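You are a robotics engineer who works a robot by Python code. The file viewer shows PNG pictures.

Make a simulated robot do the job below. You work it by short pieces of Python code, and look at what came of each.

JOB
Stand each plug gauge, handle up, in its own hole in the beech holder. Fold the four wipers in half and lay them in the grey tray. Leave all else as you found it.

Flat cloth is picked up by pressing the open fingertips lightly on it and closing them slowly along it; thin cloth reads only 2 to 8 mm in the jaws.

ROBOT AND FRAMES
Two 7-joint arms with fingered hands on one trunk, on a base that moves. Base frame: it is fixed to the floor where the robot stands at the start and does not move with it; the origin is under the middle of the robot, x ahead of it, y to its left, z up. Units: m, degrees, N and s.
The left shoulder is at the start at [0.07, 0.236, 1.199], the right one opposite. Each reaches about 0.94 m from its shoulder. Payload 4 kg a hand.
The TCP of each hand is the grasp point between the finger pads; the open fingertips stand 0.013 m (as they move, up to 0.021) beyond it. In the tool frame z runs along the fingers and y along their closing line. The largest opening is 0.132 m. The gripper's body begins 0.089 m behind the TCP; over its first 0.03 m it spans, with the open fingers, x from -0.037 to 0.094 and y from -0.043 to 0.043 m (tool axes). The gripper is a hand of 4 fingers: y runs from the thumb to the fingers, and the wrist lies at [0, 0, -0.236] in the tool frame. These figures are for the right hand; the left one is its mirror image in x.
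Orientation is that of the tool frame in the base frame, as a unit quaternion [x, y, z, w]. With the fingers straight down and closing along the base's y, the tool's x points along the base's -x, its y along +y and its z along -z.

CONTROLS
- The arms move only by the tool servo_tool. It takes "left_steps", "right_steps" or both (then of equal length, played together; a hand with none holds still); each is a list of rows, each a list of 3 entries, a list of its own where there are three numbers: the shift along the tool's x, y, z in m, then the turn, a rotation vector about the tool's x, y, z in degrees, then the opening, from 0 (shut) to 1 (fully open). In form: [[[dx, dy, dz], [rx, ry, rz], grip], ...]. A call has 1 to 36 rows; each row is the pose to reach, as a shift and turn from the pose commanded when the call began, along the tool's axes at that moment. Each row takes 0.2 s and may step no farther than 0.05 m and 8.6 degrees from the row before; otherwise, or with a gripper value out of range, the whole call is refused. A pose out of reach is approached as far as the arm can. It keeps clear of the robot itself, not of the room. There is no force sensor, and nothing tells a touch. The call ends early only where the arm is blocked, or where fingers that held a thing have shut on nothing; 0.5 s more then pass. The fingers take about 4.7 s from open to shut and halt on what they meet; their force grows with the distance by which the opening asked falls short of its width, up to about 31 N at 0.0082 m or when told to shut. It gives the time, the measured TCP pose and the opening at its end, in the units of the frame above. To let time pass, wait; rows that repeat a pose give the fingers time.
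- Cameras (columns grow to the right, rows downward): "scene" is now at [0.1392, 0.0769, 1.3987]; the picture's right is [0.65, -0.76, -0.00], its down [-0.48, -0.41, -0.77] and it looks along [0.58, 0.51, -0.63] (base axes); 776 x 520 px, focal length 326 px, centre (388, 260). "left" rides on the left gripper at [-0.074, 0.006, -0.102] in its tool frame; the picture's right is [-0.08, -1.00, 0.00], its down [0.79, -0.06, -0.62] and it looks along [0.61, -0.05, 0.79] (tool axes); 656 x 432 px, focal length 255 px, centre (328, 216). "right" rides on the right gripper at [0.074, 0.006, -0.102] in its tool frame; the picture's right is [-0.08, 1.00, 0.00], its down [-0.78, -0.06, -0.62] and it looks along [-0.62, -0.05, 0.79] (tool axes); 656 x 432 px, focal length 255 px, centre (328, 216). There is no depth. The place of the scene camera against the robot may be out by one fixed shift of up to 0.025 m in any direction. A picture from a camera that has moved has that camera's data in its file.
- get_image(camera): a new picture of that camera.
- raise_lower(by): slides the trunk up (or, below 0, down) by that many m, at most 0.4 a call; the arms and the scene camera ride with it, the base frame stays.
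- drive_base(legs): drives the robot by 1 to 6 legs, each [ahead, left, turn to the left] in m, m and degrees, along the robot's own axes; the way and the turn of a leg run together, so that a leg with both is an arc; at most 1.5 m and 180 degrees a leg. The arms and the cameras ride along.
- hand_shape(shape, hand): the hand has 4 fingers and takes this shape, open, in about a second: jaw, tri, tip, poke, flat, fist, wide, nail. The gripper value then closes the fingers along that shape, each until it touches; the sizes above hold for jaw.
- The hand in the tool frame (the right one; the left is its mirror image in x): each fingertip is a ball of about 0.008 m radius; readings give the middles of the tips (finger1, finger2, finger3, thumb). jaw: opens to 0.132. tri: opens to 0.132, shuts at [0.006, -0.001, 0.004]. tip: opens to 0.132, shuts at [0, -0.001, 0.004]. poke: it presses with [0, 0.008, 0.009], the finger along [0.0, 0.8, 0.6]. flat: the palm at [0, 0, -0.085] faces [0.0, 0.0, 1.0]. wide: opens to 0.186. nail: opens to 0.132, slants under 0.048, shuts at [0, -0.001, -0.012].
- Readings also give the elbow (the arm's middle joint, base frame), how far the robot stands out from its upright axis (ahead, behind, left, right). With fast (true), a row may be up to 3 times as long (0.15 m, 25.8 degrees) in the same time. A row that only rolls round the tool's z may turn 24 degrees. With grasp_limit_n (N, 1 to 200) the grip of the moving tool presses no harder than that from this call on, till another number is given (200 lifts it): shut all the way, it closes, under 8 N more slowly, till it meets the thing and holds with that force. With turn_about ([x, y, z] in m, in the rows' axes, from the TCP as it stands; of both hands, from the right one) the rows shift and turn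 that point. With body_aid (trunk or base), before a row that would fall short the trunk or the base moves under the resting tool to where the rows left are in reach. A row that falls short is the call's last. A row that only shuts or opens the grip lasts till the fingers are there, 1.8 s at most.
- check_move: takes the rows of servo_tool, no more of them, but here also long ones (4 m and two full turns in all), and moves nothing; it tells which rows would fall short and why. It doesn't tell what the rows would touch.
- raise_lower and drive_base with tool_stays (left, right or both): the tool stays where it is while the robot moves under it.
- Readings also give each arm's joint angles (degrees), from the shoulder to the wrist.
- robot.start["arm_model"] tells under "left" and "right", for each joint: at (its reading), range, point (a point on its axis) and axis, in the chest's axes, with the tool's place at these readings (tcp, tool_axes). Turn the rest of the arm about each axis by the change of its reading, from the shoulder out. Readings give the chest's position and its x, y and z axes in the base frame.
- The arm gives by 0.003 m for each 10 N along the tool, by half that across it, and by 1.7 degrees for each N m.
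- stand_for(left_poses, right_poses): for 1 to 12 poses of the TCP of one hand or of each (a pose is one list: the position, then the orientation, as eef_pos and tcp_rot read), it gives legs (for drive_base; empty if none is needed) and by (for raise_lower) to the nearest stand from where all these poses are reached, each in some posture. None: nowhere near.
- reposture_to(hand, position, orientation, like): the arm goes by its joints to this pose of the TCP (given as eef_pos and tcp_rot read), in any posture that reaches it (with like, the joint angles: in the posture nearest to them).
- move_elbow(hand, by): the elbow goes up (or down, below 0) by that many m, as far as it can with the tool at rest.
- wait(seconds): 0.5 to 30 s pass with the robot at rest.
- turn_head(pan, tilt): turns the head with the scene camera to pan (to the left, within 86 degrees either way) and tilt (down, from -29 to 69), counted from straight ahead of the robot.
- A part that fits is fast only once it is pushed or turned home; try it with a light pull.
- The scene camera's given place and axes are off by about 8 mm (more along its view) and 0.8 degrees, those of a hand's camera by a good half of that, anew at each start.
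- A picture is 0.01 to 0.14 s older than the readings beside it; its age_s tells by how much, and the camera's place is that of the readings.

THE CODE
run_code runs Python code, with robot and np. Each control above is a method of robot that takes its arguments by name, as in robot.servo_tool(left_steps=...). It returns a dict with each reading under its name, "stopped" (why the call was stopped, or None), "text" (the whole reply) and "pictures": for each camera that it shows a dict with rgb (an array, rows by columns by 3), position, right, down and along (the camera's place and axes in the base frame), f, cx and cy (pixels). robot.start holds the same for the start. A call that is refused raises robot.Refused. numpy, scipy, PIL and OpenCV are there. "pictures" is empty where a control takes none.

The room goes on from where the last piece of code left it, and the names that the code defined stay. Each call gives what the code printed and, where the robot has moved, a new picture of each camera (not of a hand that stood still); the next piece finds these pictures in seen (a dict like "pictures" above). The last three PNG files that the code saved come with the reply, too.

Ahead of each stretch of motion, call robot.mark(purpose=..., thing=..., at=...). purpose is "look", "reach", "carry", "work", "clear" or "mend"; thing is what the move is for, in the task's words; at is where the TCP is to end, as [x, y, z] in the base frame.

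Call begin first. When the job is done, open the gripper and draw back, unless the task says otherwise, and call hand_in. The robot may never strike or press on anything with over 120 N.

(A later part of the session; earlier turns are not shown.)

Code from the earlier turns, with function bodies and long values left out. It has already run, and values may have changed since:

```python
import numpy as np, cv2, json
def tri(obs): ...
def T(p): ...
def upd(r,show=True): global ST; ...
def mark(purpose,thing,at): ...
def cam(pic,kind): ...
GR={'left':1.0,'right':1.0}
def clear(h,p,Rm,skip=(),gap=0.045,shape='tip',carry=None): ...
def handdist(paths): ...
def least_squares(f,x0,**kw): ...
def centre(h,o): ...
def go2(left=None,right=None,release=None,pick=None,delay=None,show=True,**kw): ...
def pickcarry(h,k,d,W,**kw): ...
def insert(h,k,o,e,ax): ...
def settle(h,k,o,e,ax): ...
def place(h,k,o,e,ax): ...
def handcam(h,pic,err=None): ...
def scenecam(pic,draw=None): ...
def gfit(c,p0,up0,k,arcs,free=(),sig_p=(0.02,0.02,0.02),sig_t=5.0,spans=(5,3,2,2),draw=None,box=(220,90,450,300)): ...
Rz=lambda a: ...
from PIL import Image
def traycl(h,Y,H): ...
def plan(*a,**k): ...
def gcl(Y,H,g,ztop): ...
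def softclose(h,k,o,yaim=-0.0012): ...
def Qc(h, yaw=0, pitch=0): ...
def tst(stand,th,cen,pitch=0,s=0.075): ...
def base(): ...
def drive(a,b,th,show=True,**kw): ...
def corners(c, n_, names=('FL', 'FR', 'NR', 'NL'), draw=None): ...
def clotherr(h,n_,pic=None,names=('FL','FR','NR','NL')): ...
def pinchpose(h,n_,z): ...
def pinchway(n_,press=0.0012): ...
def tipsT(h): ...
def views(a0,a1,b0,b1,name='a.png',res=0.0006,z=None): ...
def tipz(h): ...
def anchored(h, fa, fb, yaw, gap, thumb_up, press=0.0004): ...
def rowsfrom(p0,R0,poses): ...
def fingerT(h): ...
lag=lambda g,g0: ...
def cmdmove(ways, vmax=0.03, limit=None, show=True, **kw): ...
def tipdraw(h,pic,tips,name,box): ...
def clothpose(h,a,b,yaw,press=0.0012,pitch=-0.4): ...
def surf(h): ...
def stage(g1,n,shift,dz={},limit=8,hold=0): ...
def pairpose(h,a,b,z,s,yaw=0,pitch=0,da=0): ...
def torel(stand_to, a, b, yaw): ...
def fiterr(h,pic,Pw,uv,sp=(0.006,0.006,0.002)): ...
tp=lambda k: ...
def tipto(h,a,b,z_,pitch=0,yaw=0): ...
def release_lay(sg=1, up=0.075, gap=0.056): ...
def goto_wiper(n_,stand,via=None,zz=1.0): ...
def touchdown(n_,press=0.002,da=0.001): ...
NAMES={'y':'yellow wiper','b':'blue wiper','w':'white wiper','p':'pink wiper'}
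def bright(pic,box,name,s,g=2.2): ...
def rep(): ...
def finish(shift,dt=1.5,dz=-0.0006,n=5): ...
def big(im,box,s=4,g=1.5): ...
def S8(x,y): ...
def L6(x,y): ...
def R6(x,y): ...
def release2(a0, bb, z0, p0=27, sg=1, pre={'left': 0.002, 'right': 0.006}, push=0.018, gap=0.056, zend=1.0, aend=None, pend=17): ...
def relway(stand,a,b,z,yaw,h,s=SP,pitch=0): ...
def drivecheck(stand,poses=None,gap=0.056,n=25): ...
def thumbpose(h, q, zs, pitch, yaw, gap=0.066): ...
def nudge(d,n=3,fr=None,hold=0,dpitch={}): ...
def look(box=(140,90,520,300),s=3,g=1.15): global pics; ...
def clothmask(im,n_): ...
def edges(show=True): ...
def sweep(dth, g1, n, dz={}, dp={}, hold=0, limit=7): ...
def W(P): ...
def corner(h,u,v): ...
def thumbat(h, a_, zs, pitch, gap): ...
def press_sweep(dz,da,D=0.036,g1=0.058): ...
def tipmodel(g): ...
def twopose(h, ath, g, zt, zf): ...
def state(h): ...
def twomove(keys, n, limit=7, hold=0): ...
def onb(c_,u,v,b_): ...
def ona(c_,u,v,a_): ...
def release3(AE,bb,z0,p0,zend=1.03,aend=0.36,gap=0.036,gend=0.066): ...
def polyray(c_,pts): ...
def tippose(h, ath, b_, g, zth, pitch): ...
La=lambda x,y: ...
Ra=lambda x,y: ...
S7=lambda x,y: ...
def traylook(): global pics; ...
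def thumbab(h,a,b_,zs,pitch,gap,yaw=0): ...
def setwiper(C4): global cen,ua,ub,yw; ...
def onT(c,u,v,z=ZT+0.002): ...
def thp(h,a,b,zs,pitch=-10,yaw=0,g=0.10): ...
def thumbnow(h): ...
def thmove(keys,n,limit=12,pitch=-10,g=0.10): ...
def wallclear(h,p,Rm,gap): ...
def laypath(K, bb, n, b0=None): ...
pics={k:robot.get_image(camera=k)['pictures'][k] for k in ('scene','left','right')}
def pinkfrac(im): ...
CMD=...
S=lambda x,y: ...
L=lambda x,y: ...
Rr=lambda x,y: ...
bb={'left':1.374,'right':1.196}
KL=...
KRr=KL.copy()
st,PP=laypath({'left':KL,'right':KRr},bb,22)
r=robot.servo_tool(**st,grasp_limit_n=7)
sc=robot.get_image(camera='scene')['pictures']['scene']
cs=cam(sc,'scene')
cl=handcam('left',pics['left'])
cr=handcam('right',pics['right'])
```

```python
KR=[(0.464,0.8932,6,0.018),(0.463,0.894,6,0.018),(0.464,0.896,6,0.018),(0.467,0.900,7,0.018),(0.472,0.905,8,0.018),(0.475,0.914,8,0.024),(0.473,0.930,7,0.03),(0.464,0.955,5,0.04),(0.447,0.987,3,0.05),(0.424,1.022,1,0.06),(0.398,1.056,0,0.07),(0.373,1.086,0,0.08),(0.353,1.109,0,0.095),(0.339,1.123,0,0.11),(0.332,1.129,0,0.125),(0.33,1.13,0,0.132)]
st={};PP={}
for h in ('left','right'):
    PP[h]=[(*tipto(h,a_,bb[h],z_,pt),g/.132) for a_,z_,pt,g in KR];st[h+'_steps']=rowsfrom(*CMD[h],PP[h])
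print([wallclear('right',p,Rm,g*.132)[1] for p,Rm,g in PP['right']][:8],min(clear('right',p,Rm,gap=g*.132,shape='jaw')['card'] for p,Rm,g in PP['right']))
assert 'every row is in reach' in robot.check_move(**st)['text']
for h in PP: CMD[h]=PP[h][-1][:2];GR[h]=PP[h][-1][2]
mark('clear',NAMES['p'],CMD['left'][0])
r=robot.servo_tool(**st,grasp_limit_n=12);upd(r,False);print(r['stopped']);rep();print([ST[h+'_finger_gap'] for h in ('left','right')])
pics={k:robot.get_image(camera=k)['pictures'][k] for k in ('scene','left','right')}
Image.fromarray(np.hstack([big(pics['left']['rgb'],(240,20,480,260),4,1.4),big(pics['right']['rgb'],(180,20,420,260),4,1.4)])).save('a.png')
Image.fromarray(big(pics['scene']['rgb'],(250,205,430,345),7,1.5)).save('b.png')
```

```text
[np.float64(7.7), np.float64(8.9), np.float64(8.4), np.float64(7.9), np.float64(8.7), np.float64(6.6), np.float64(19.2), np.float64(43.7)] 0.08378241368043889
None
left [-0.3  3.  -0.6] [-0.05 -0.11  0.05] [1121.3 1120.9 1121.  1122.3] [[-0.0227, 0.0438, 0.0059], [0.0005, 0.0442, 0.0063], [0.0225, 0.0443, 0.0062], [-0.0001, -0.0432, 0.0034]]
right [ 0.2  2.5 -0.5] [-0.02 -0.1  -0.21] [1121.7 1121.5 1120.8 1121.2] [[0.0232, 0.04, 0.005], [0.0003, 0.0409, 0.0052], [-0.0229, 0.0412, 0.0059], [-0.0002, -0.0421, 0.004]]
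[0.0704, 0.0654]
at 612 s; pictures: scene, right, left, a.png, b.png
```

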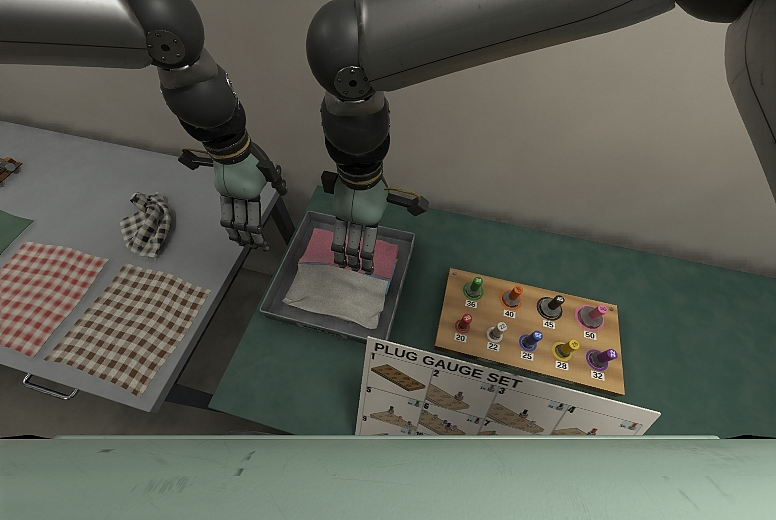

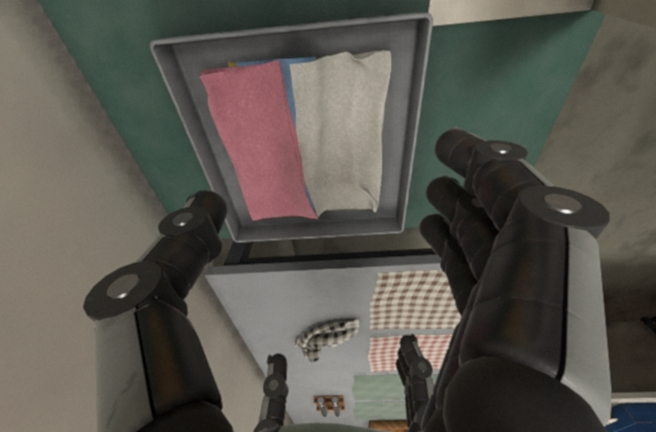

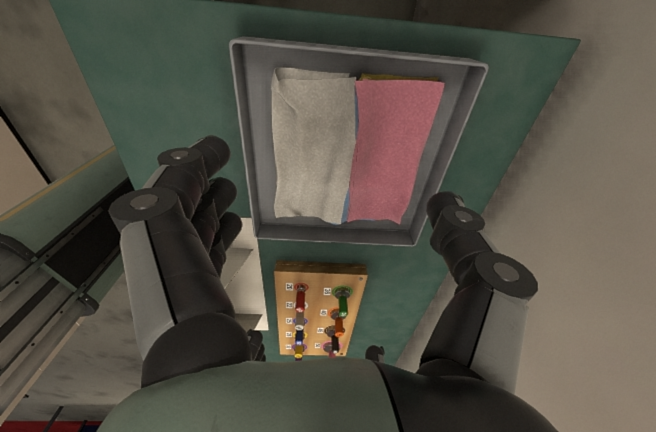

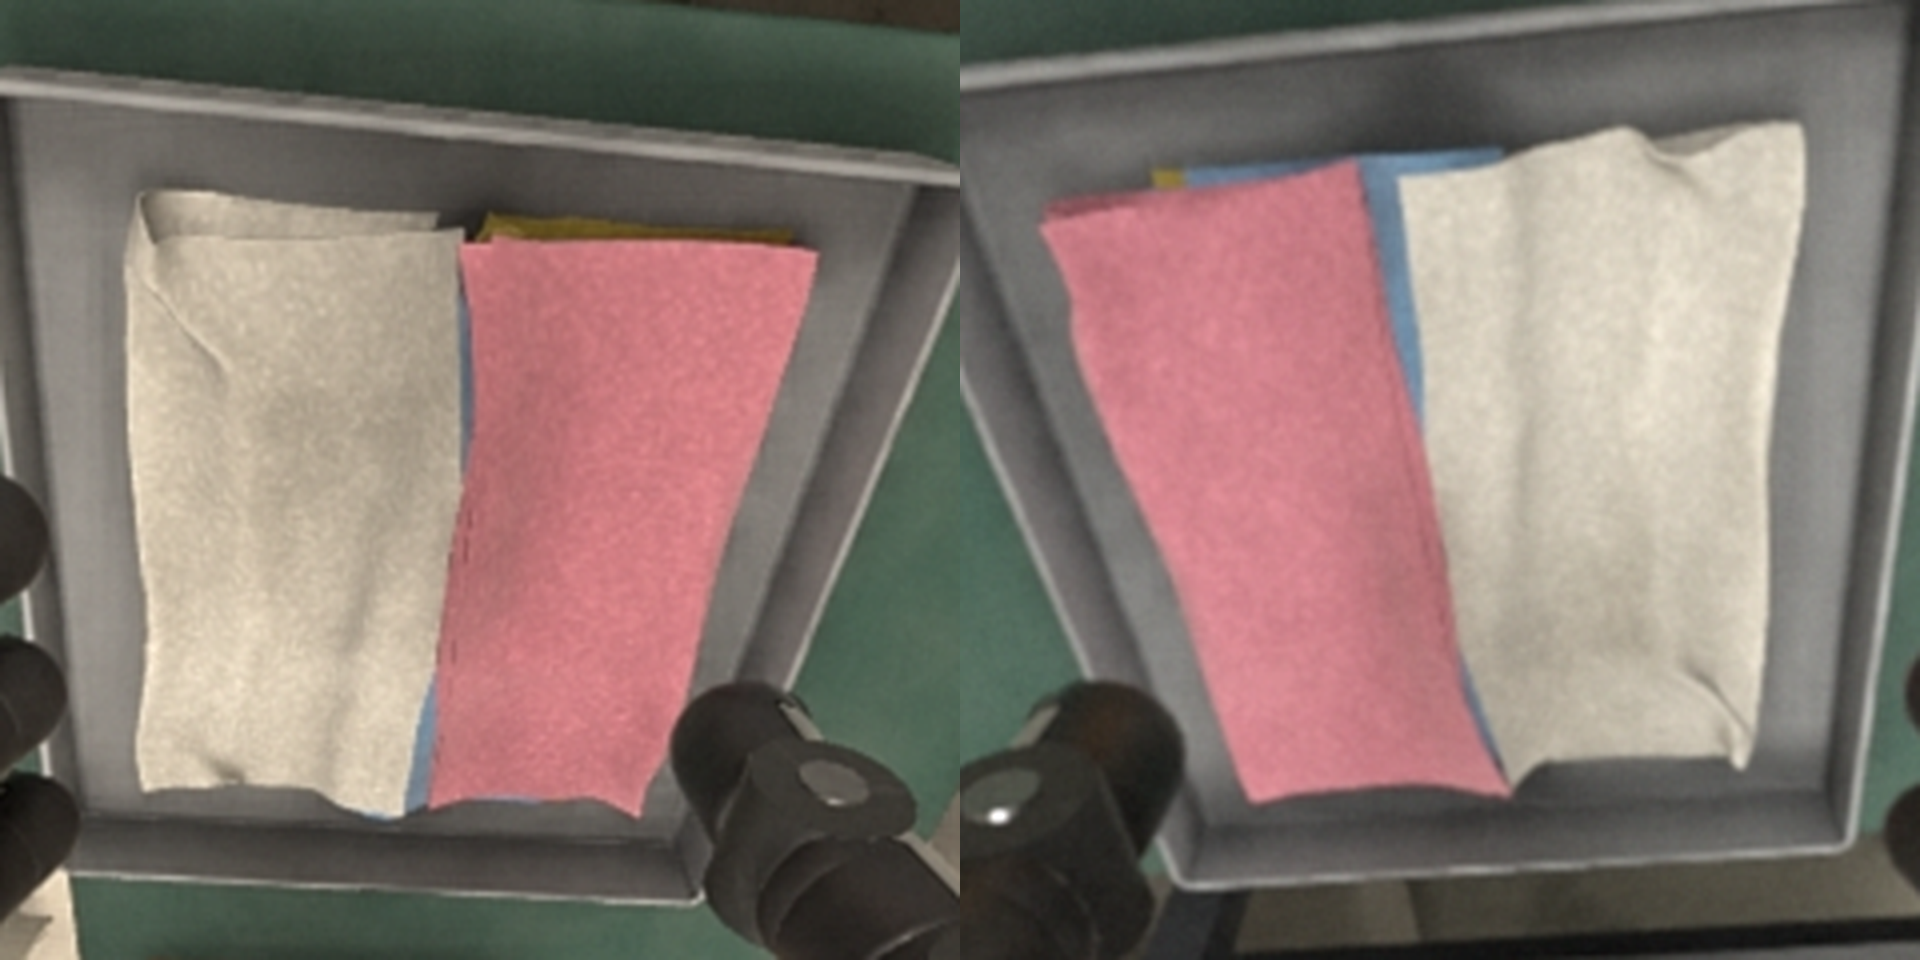

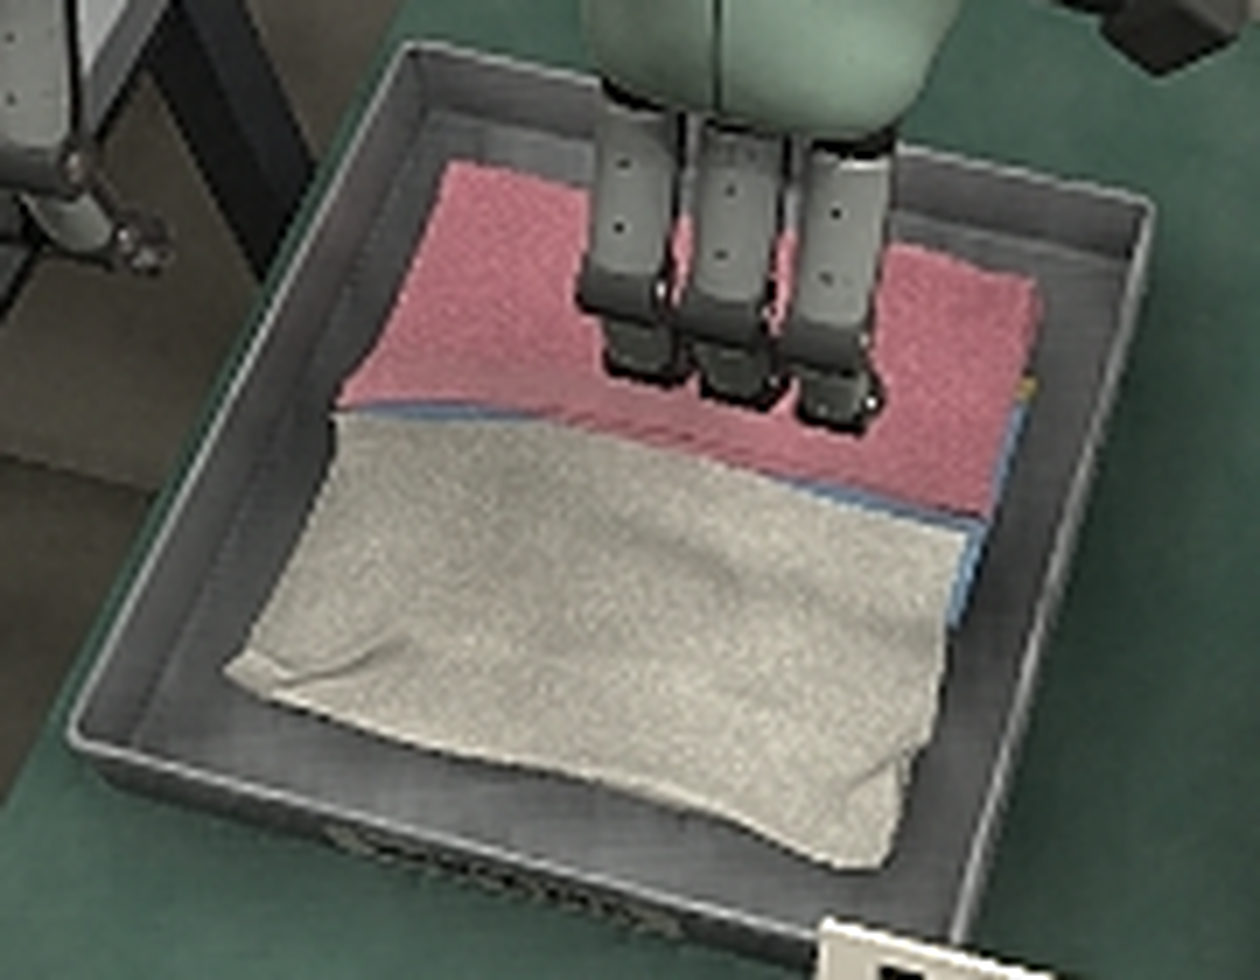

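```python
cs=cam(pics['scene'],'scene');cl=handcam('left',pics['left']);cr=handcam('right',pics['right'])
S=lambda x,y:(cs,250+x/7,205+y/7);L=lambda x,y:(cl,240+x/4,20+y/4);Rr=lambda x,y:(cr,180+(x-960)/4,20+y/4)
Q={}
for nm,o in (('p open L',[S(338,405),L(462,243),Rr(1510,797)]),('p open R',[S(990,517),L(432,808),Rr(1355,160)]),('p crease L',[S(450,163),L(817,254),Rr(1255,802)]),('p crease R',[S(1035,282),L(641,815),Rr(1042,228)]),
             ('w open L',[S(337,417),L(462,229)]),('w open R',[S(967,536),L(405,813),Rr(1398,177)]),('w crease L',[S(226,670),L(138,195)]),('w crease R',[S(882,865),L(142,791),Rr(1802,125)]),('w low L',[L(437,213),S(318,462)])):
    P,e=tri(o);Q[nm]=T(P);print(nm,T(P).round(3),[tuple(x) for x in np.array(e).tolist()])
from scipy.spatial import ConvexHull
for n_ in 'pw': print(n_,'hull of corners / flat',ConvexHull(np.array([v_[:2] for k,v_ in Q.items() if k[0]==n_])).volume/0.241**2)
v=views(0.20,0.53,1.12,1.44,name='a.png',z=0.880,res=0.0005)
Image.fromarray(big(v['scene']['rgb'],(425,255,635,400),6,1.2)).save('b.png')
Image.fromarray(big(v['left']['rgb'],(260,250,380,365),8,1.3)).save('c.png')
```

```text
p open L [0.361 1.398 0.892] [(0.2, -0.3), (-0.0, -0.4), (0.5, -0.2)]
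p open R [0.383 1.162 0.879] [(-0.0, -0.3), (0.4, -0.1), (1.0, -0.5)]
p crease L [0.476 1.402 0.881] [(0.5, 0.1), (-0.2, -0.4), (-0.0, 0.6)]
p crease R [0.478 1.171 0.886] [(-0.4, -0.3), (0.9, 0.2), (1.4, -1.4)]
w open L [0.36  1.4   0.882] [(0.3, -0.3), (-0.7, -0.6)]
w open R [0.369 1.167 0.889] [(0.1, -0.4), (0.3, -0.2), (1.2, -0.4)]
w crease L [0.259 1.401 0.878] [(0.0, -0.0), (-0.1, -0.1)]
w crease R [0.251 1.164 0.88 ] [(0.1, -0.3), (0.6, -0.3), (1.4, -0.4)]
w low L [0.35  1.404 0.869] [(-2.8, -2.3), (1.3, -1.2)]
p hull of corners / flat 0.42408575650796887
w hull of corners / flat 0.44874681206595324
at 613 s; pictures: a.png, b.png, c.png
```

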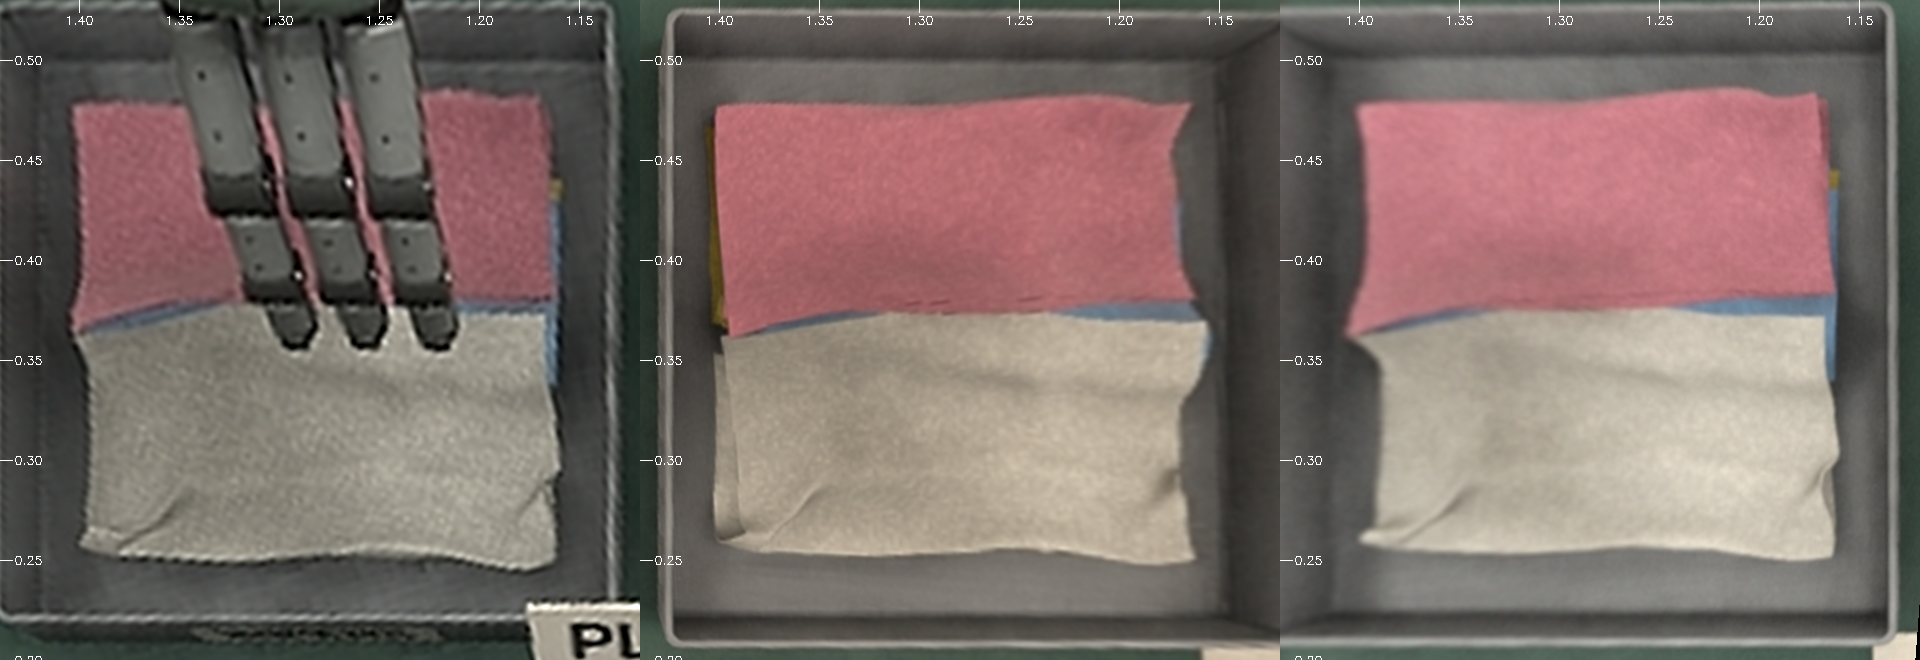

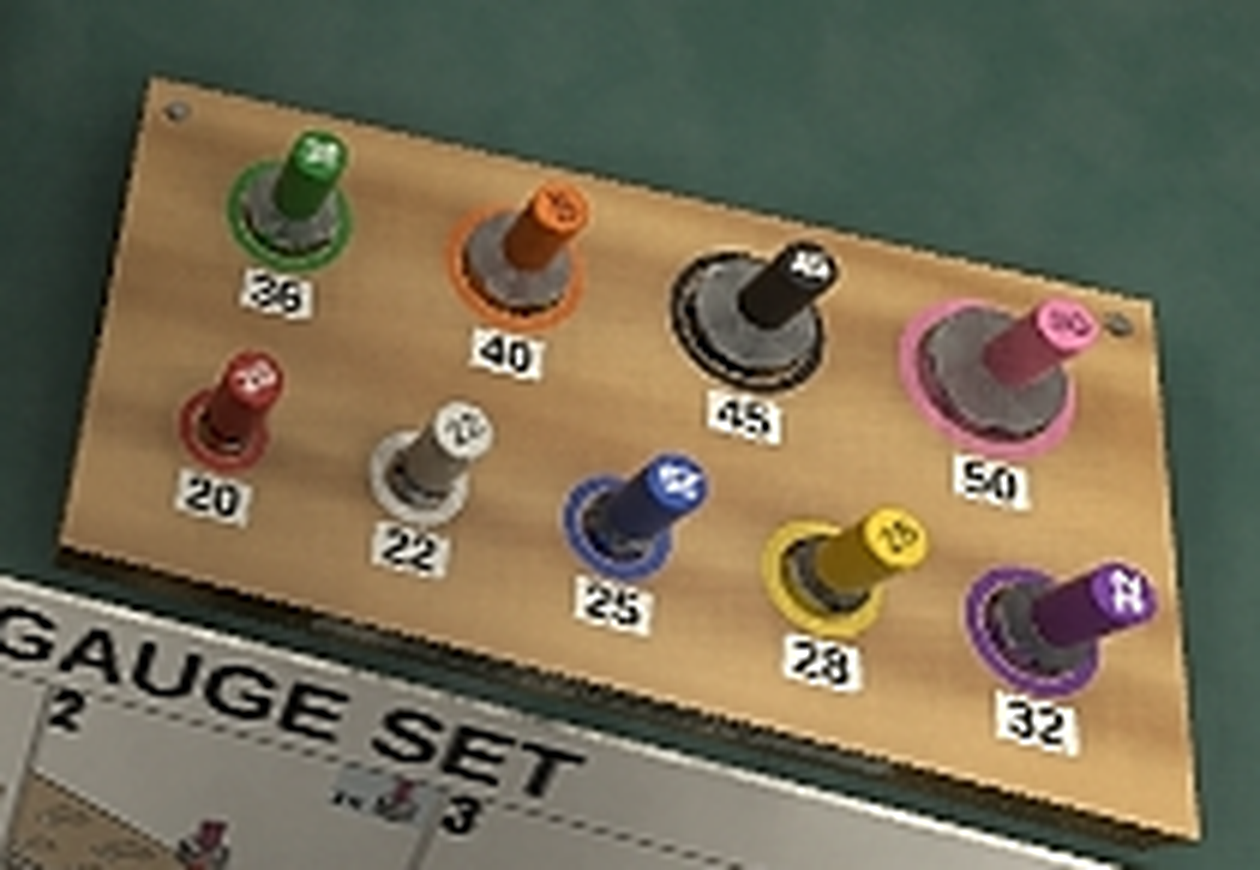

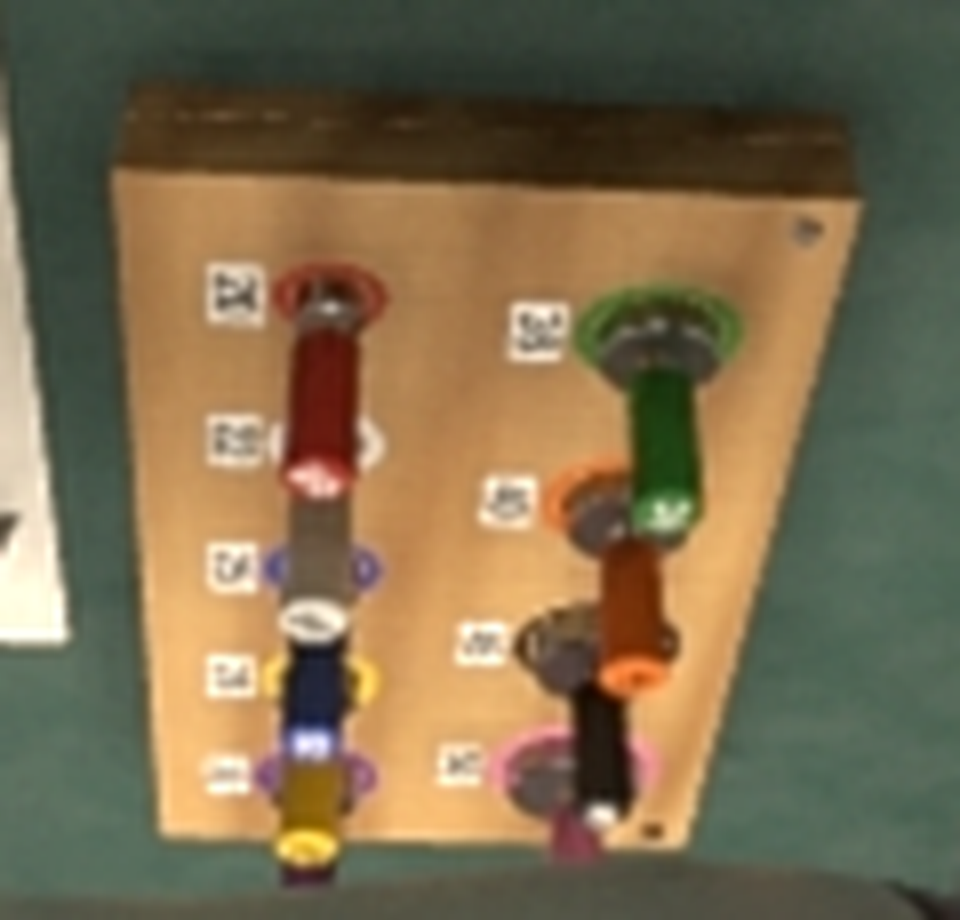

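```python
r=robot.wait(seconds=2);upd(r,False);print([ST[h+'_finger_gap'] for h in ('left','right')])
s2=robot.get_image(camera='scene')['pictures']['scene']
Image.fromarray(big(s2['rgb'],(250,200,670,435),3,1.3)).save('a.png')
```

```text
[0.1318, 0.1317]
at 615 s; pictures: scene, right, left, a.png
```

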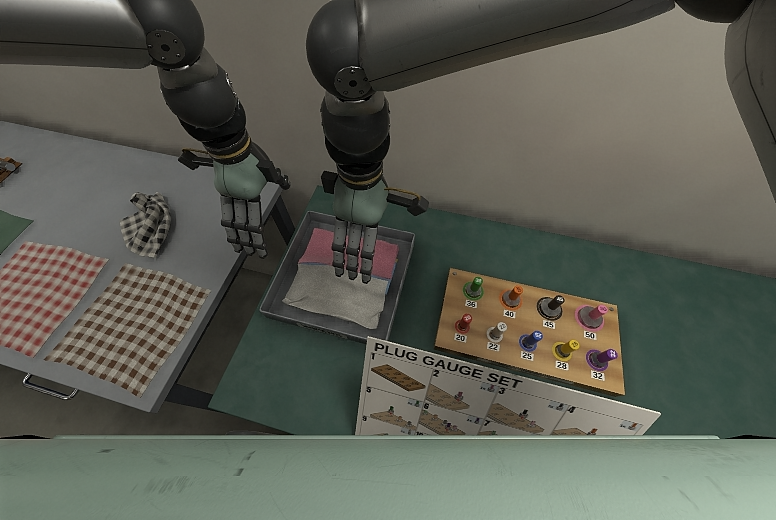

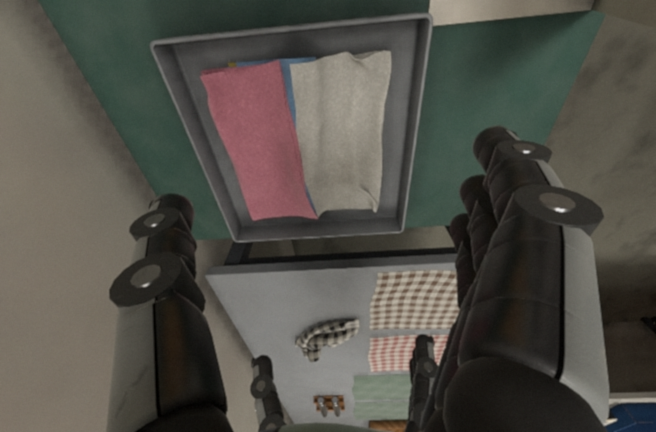

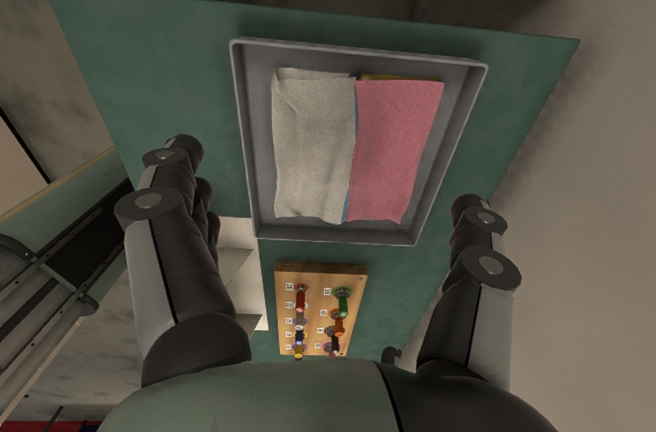

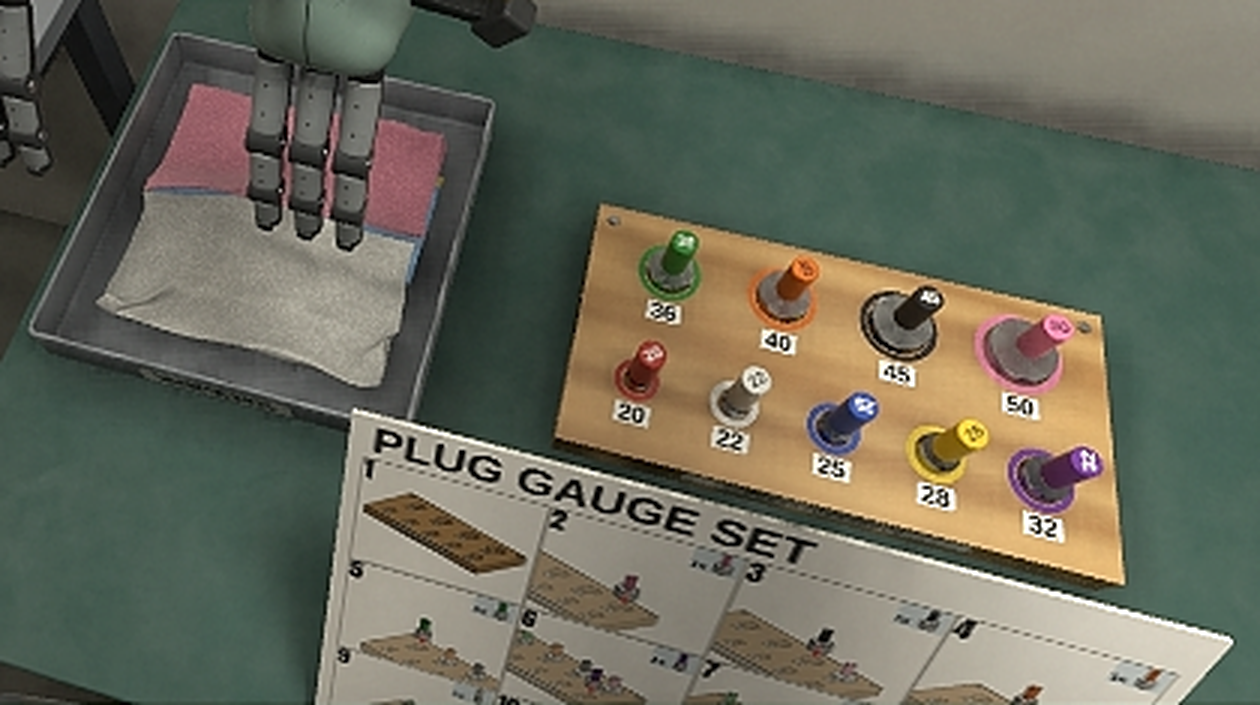

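Request:
hand_in()

```text
Handed in.
```

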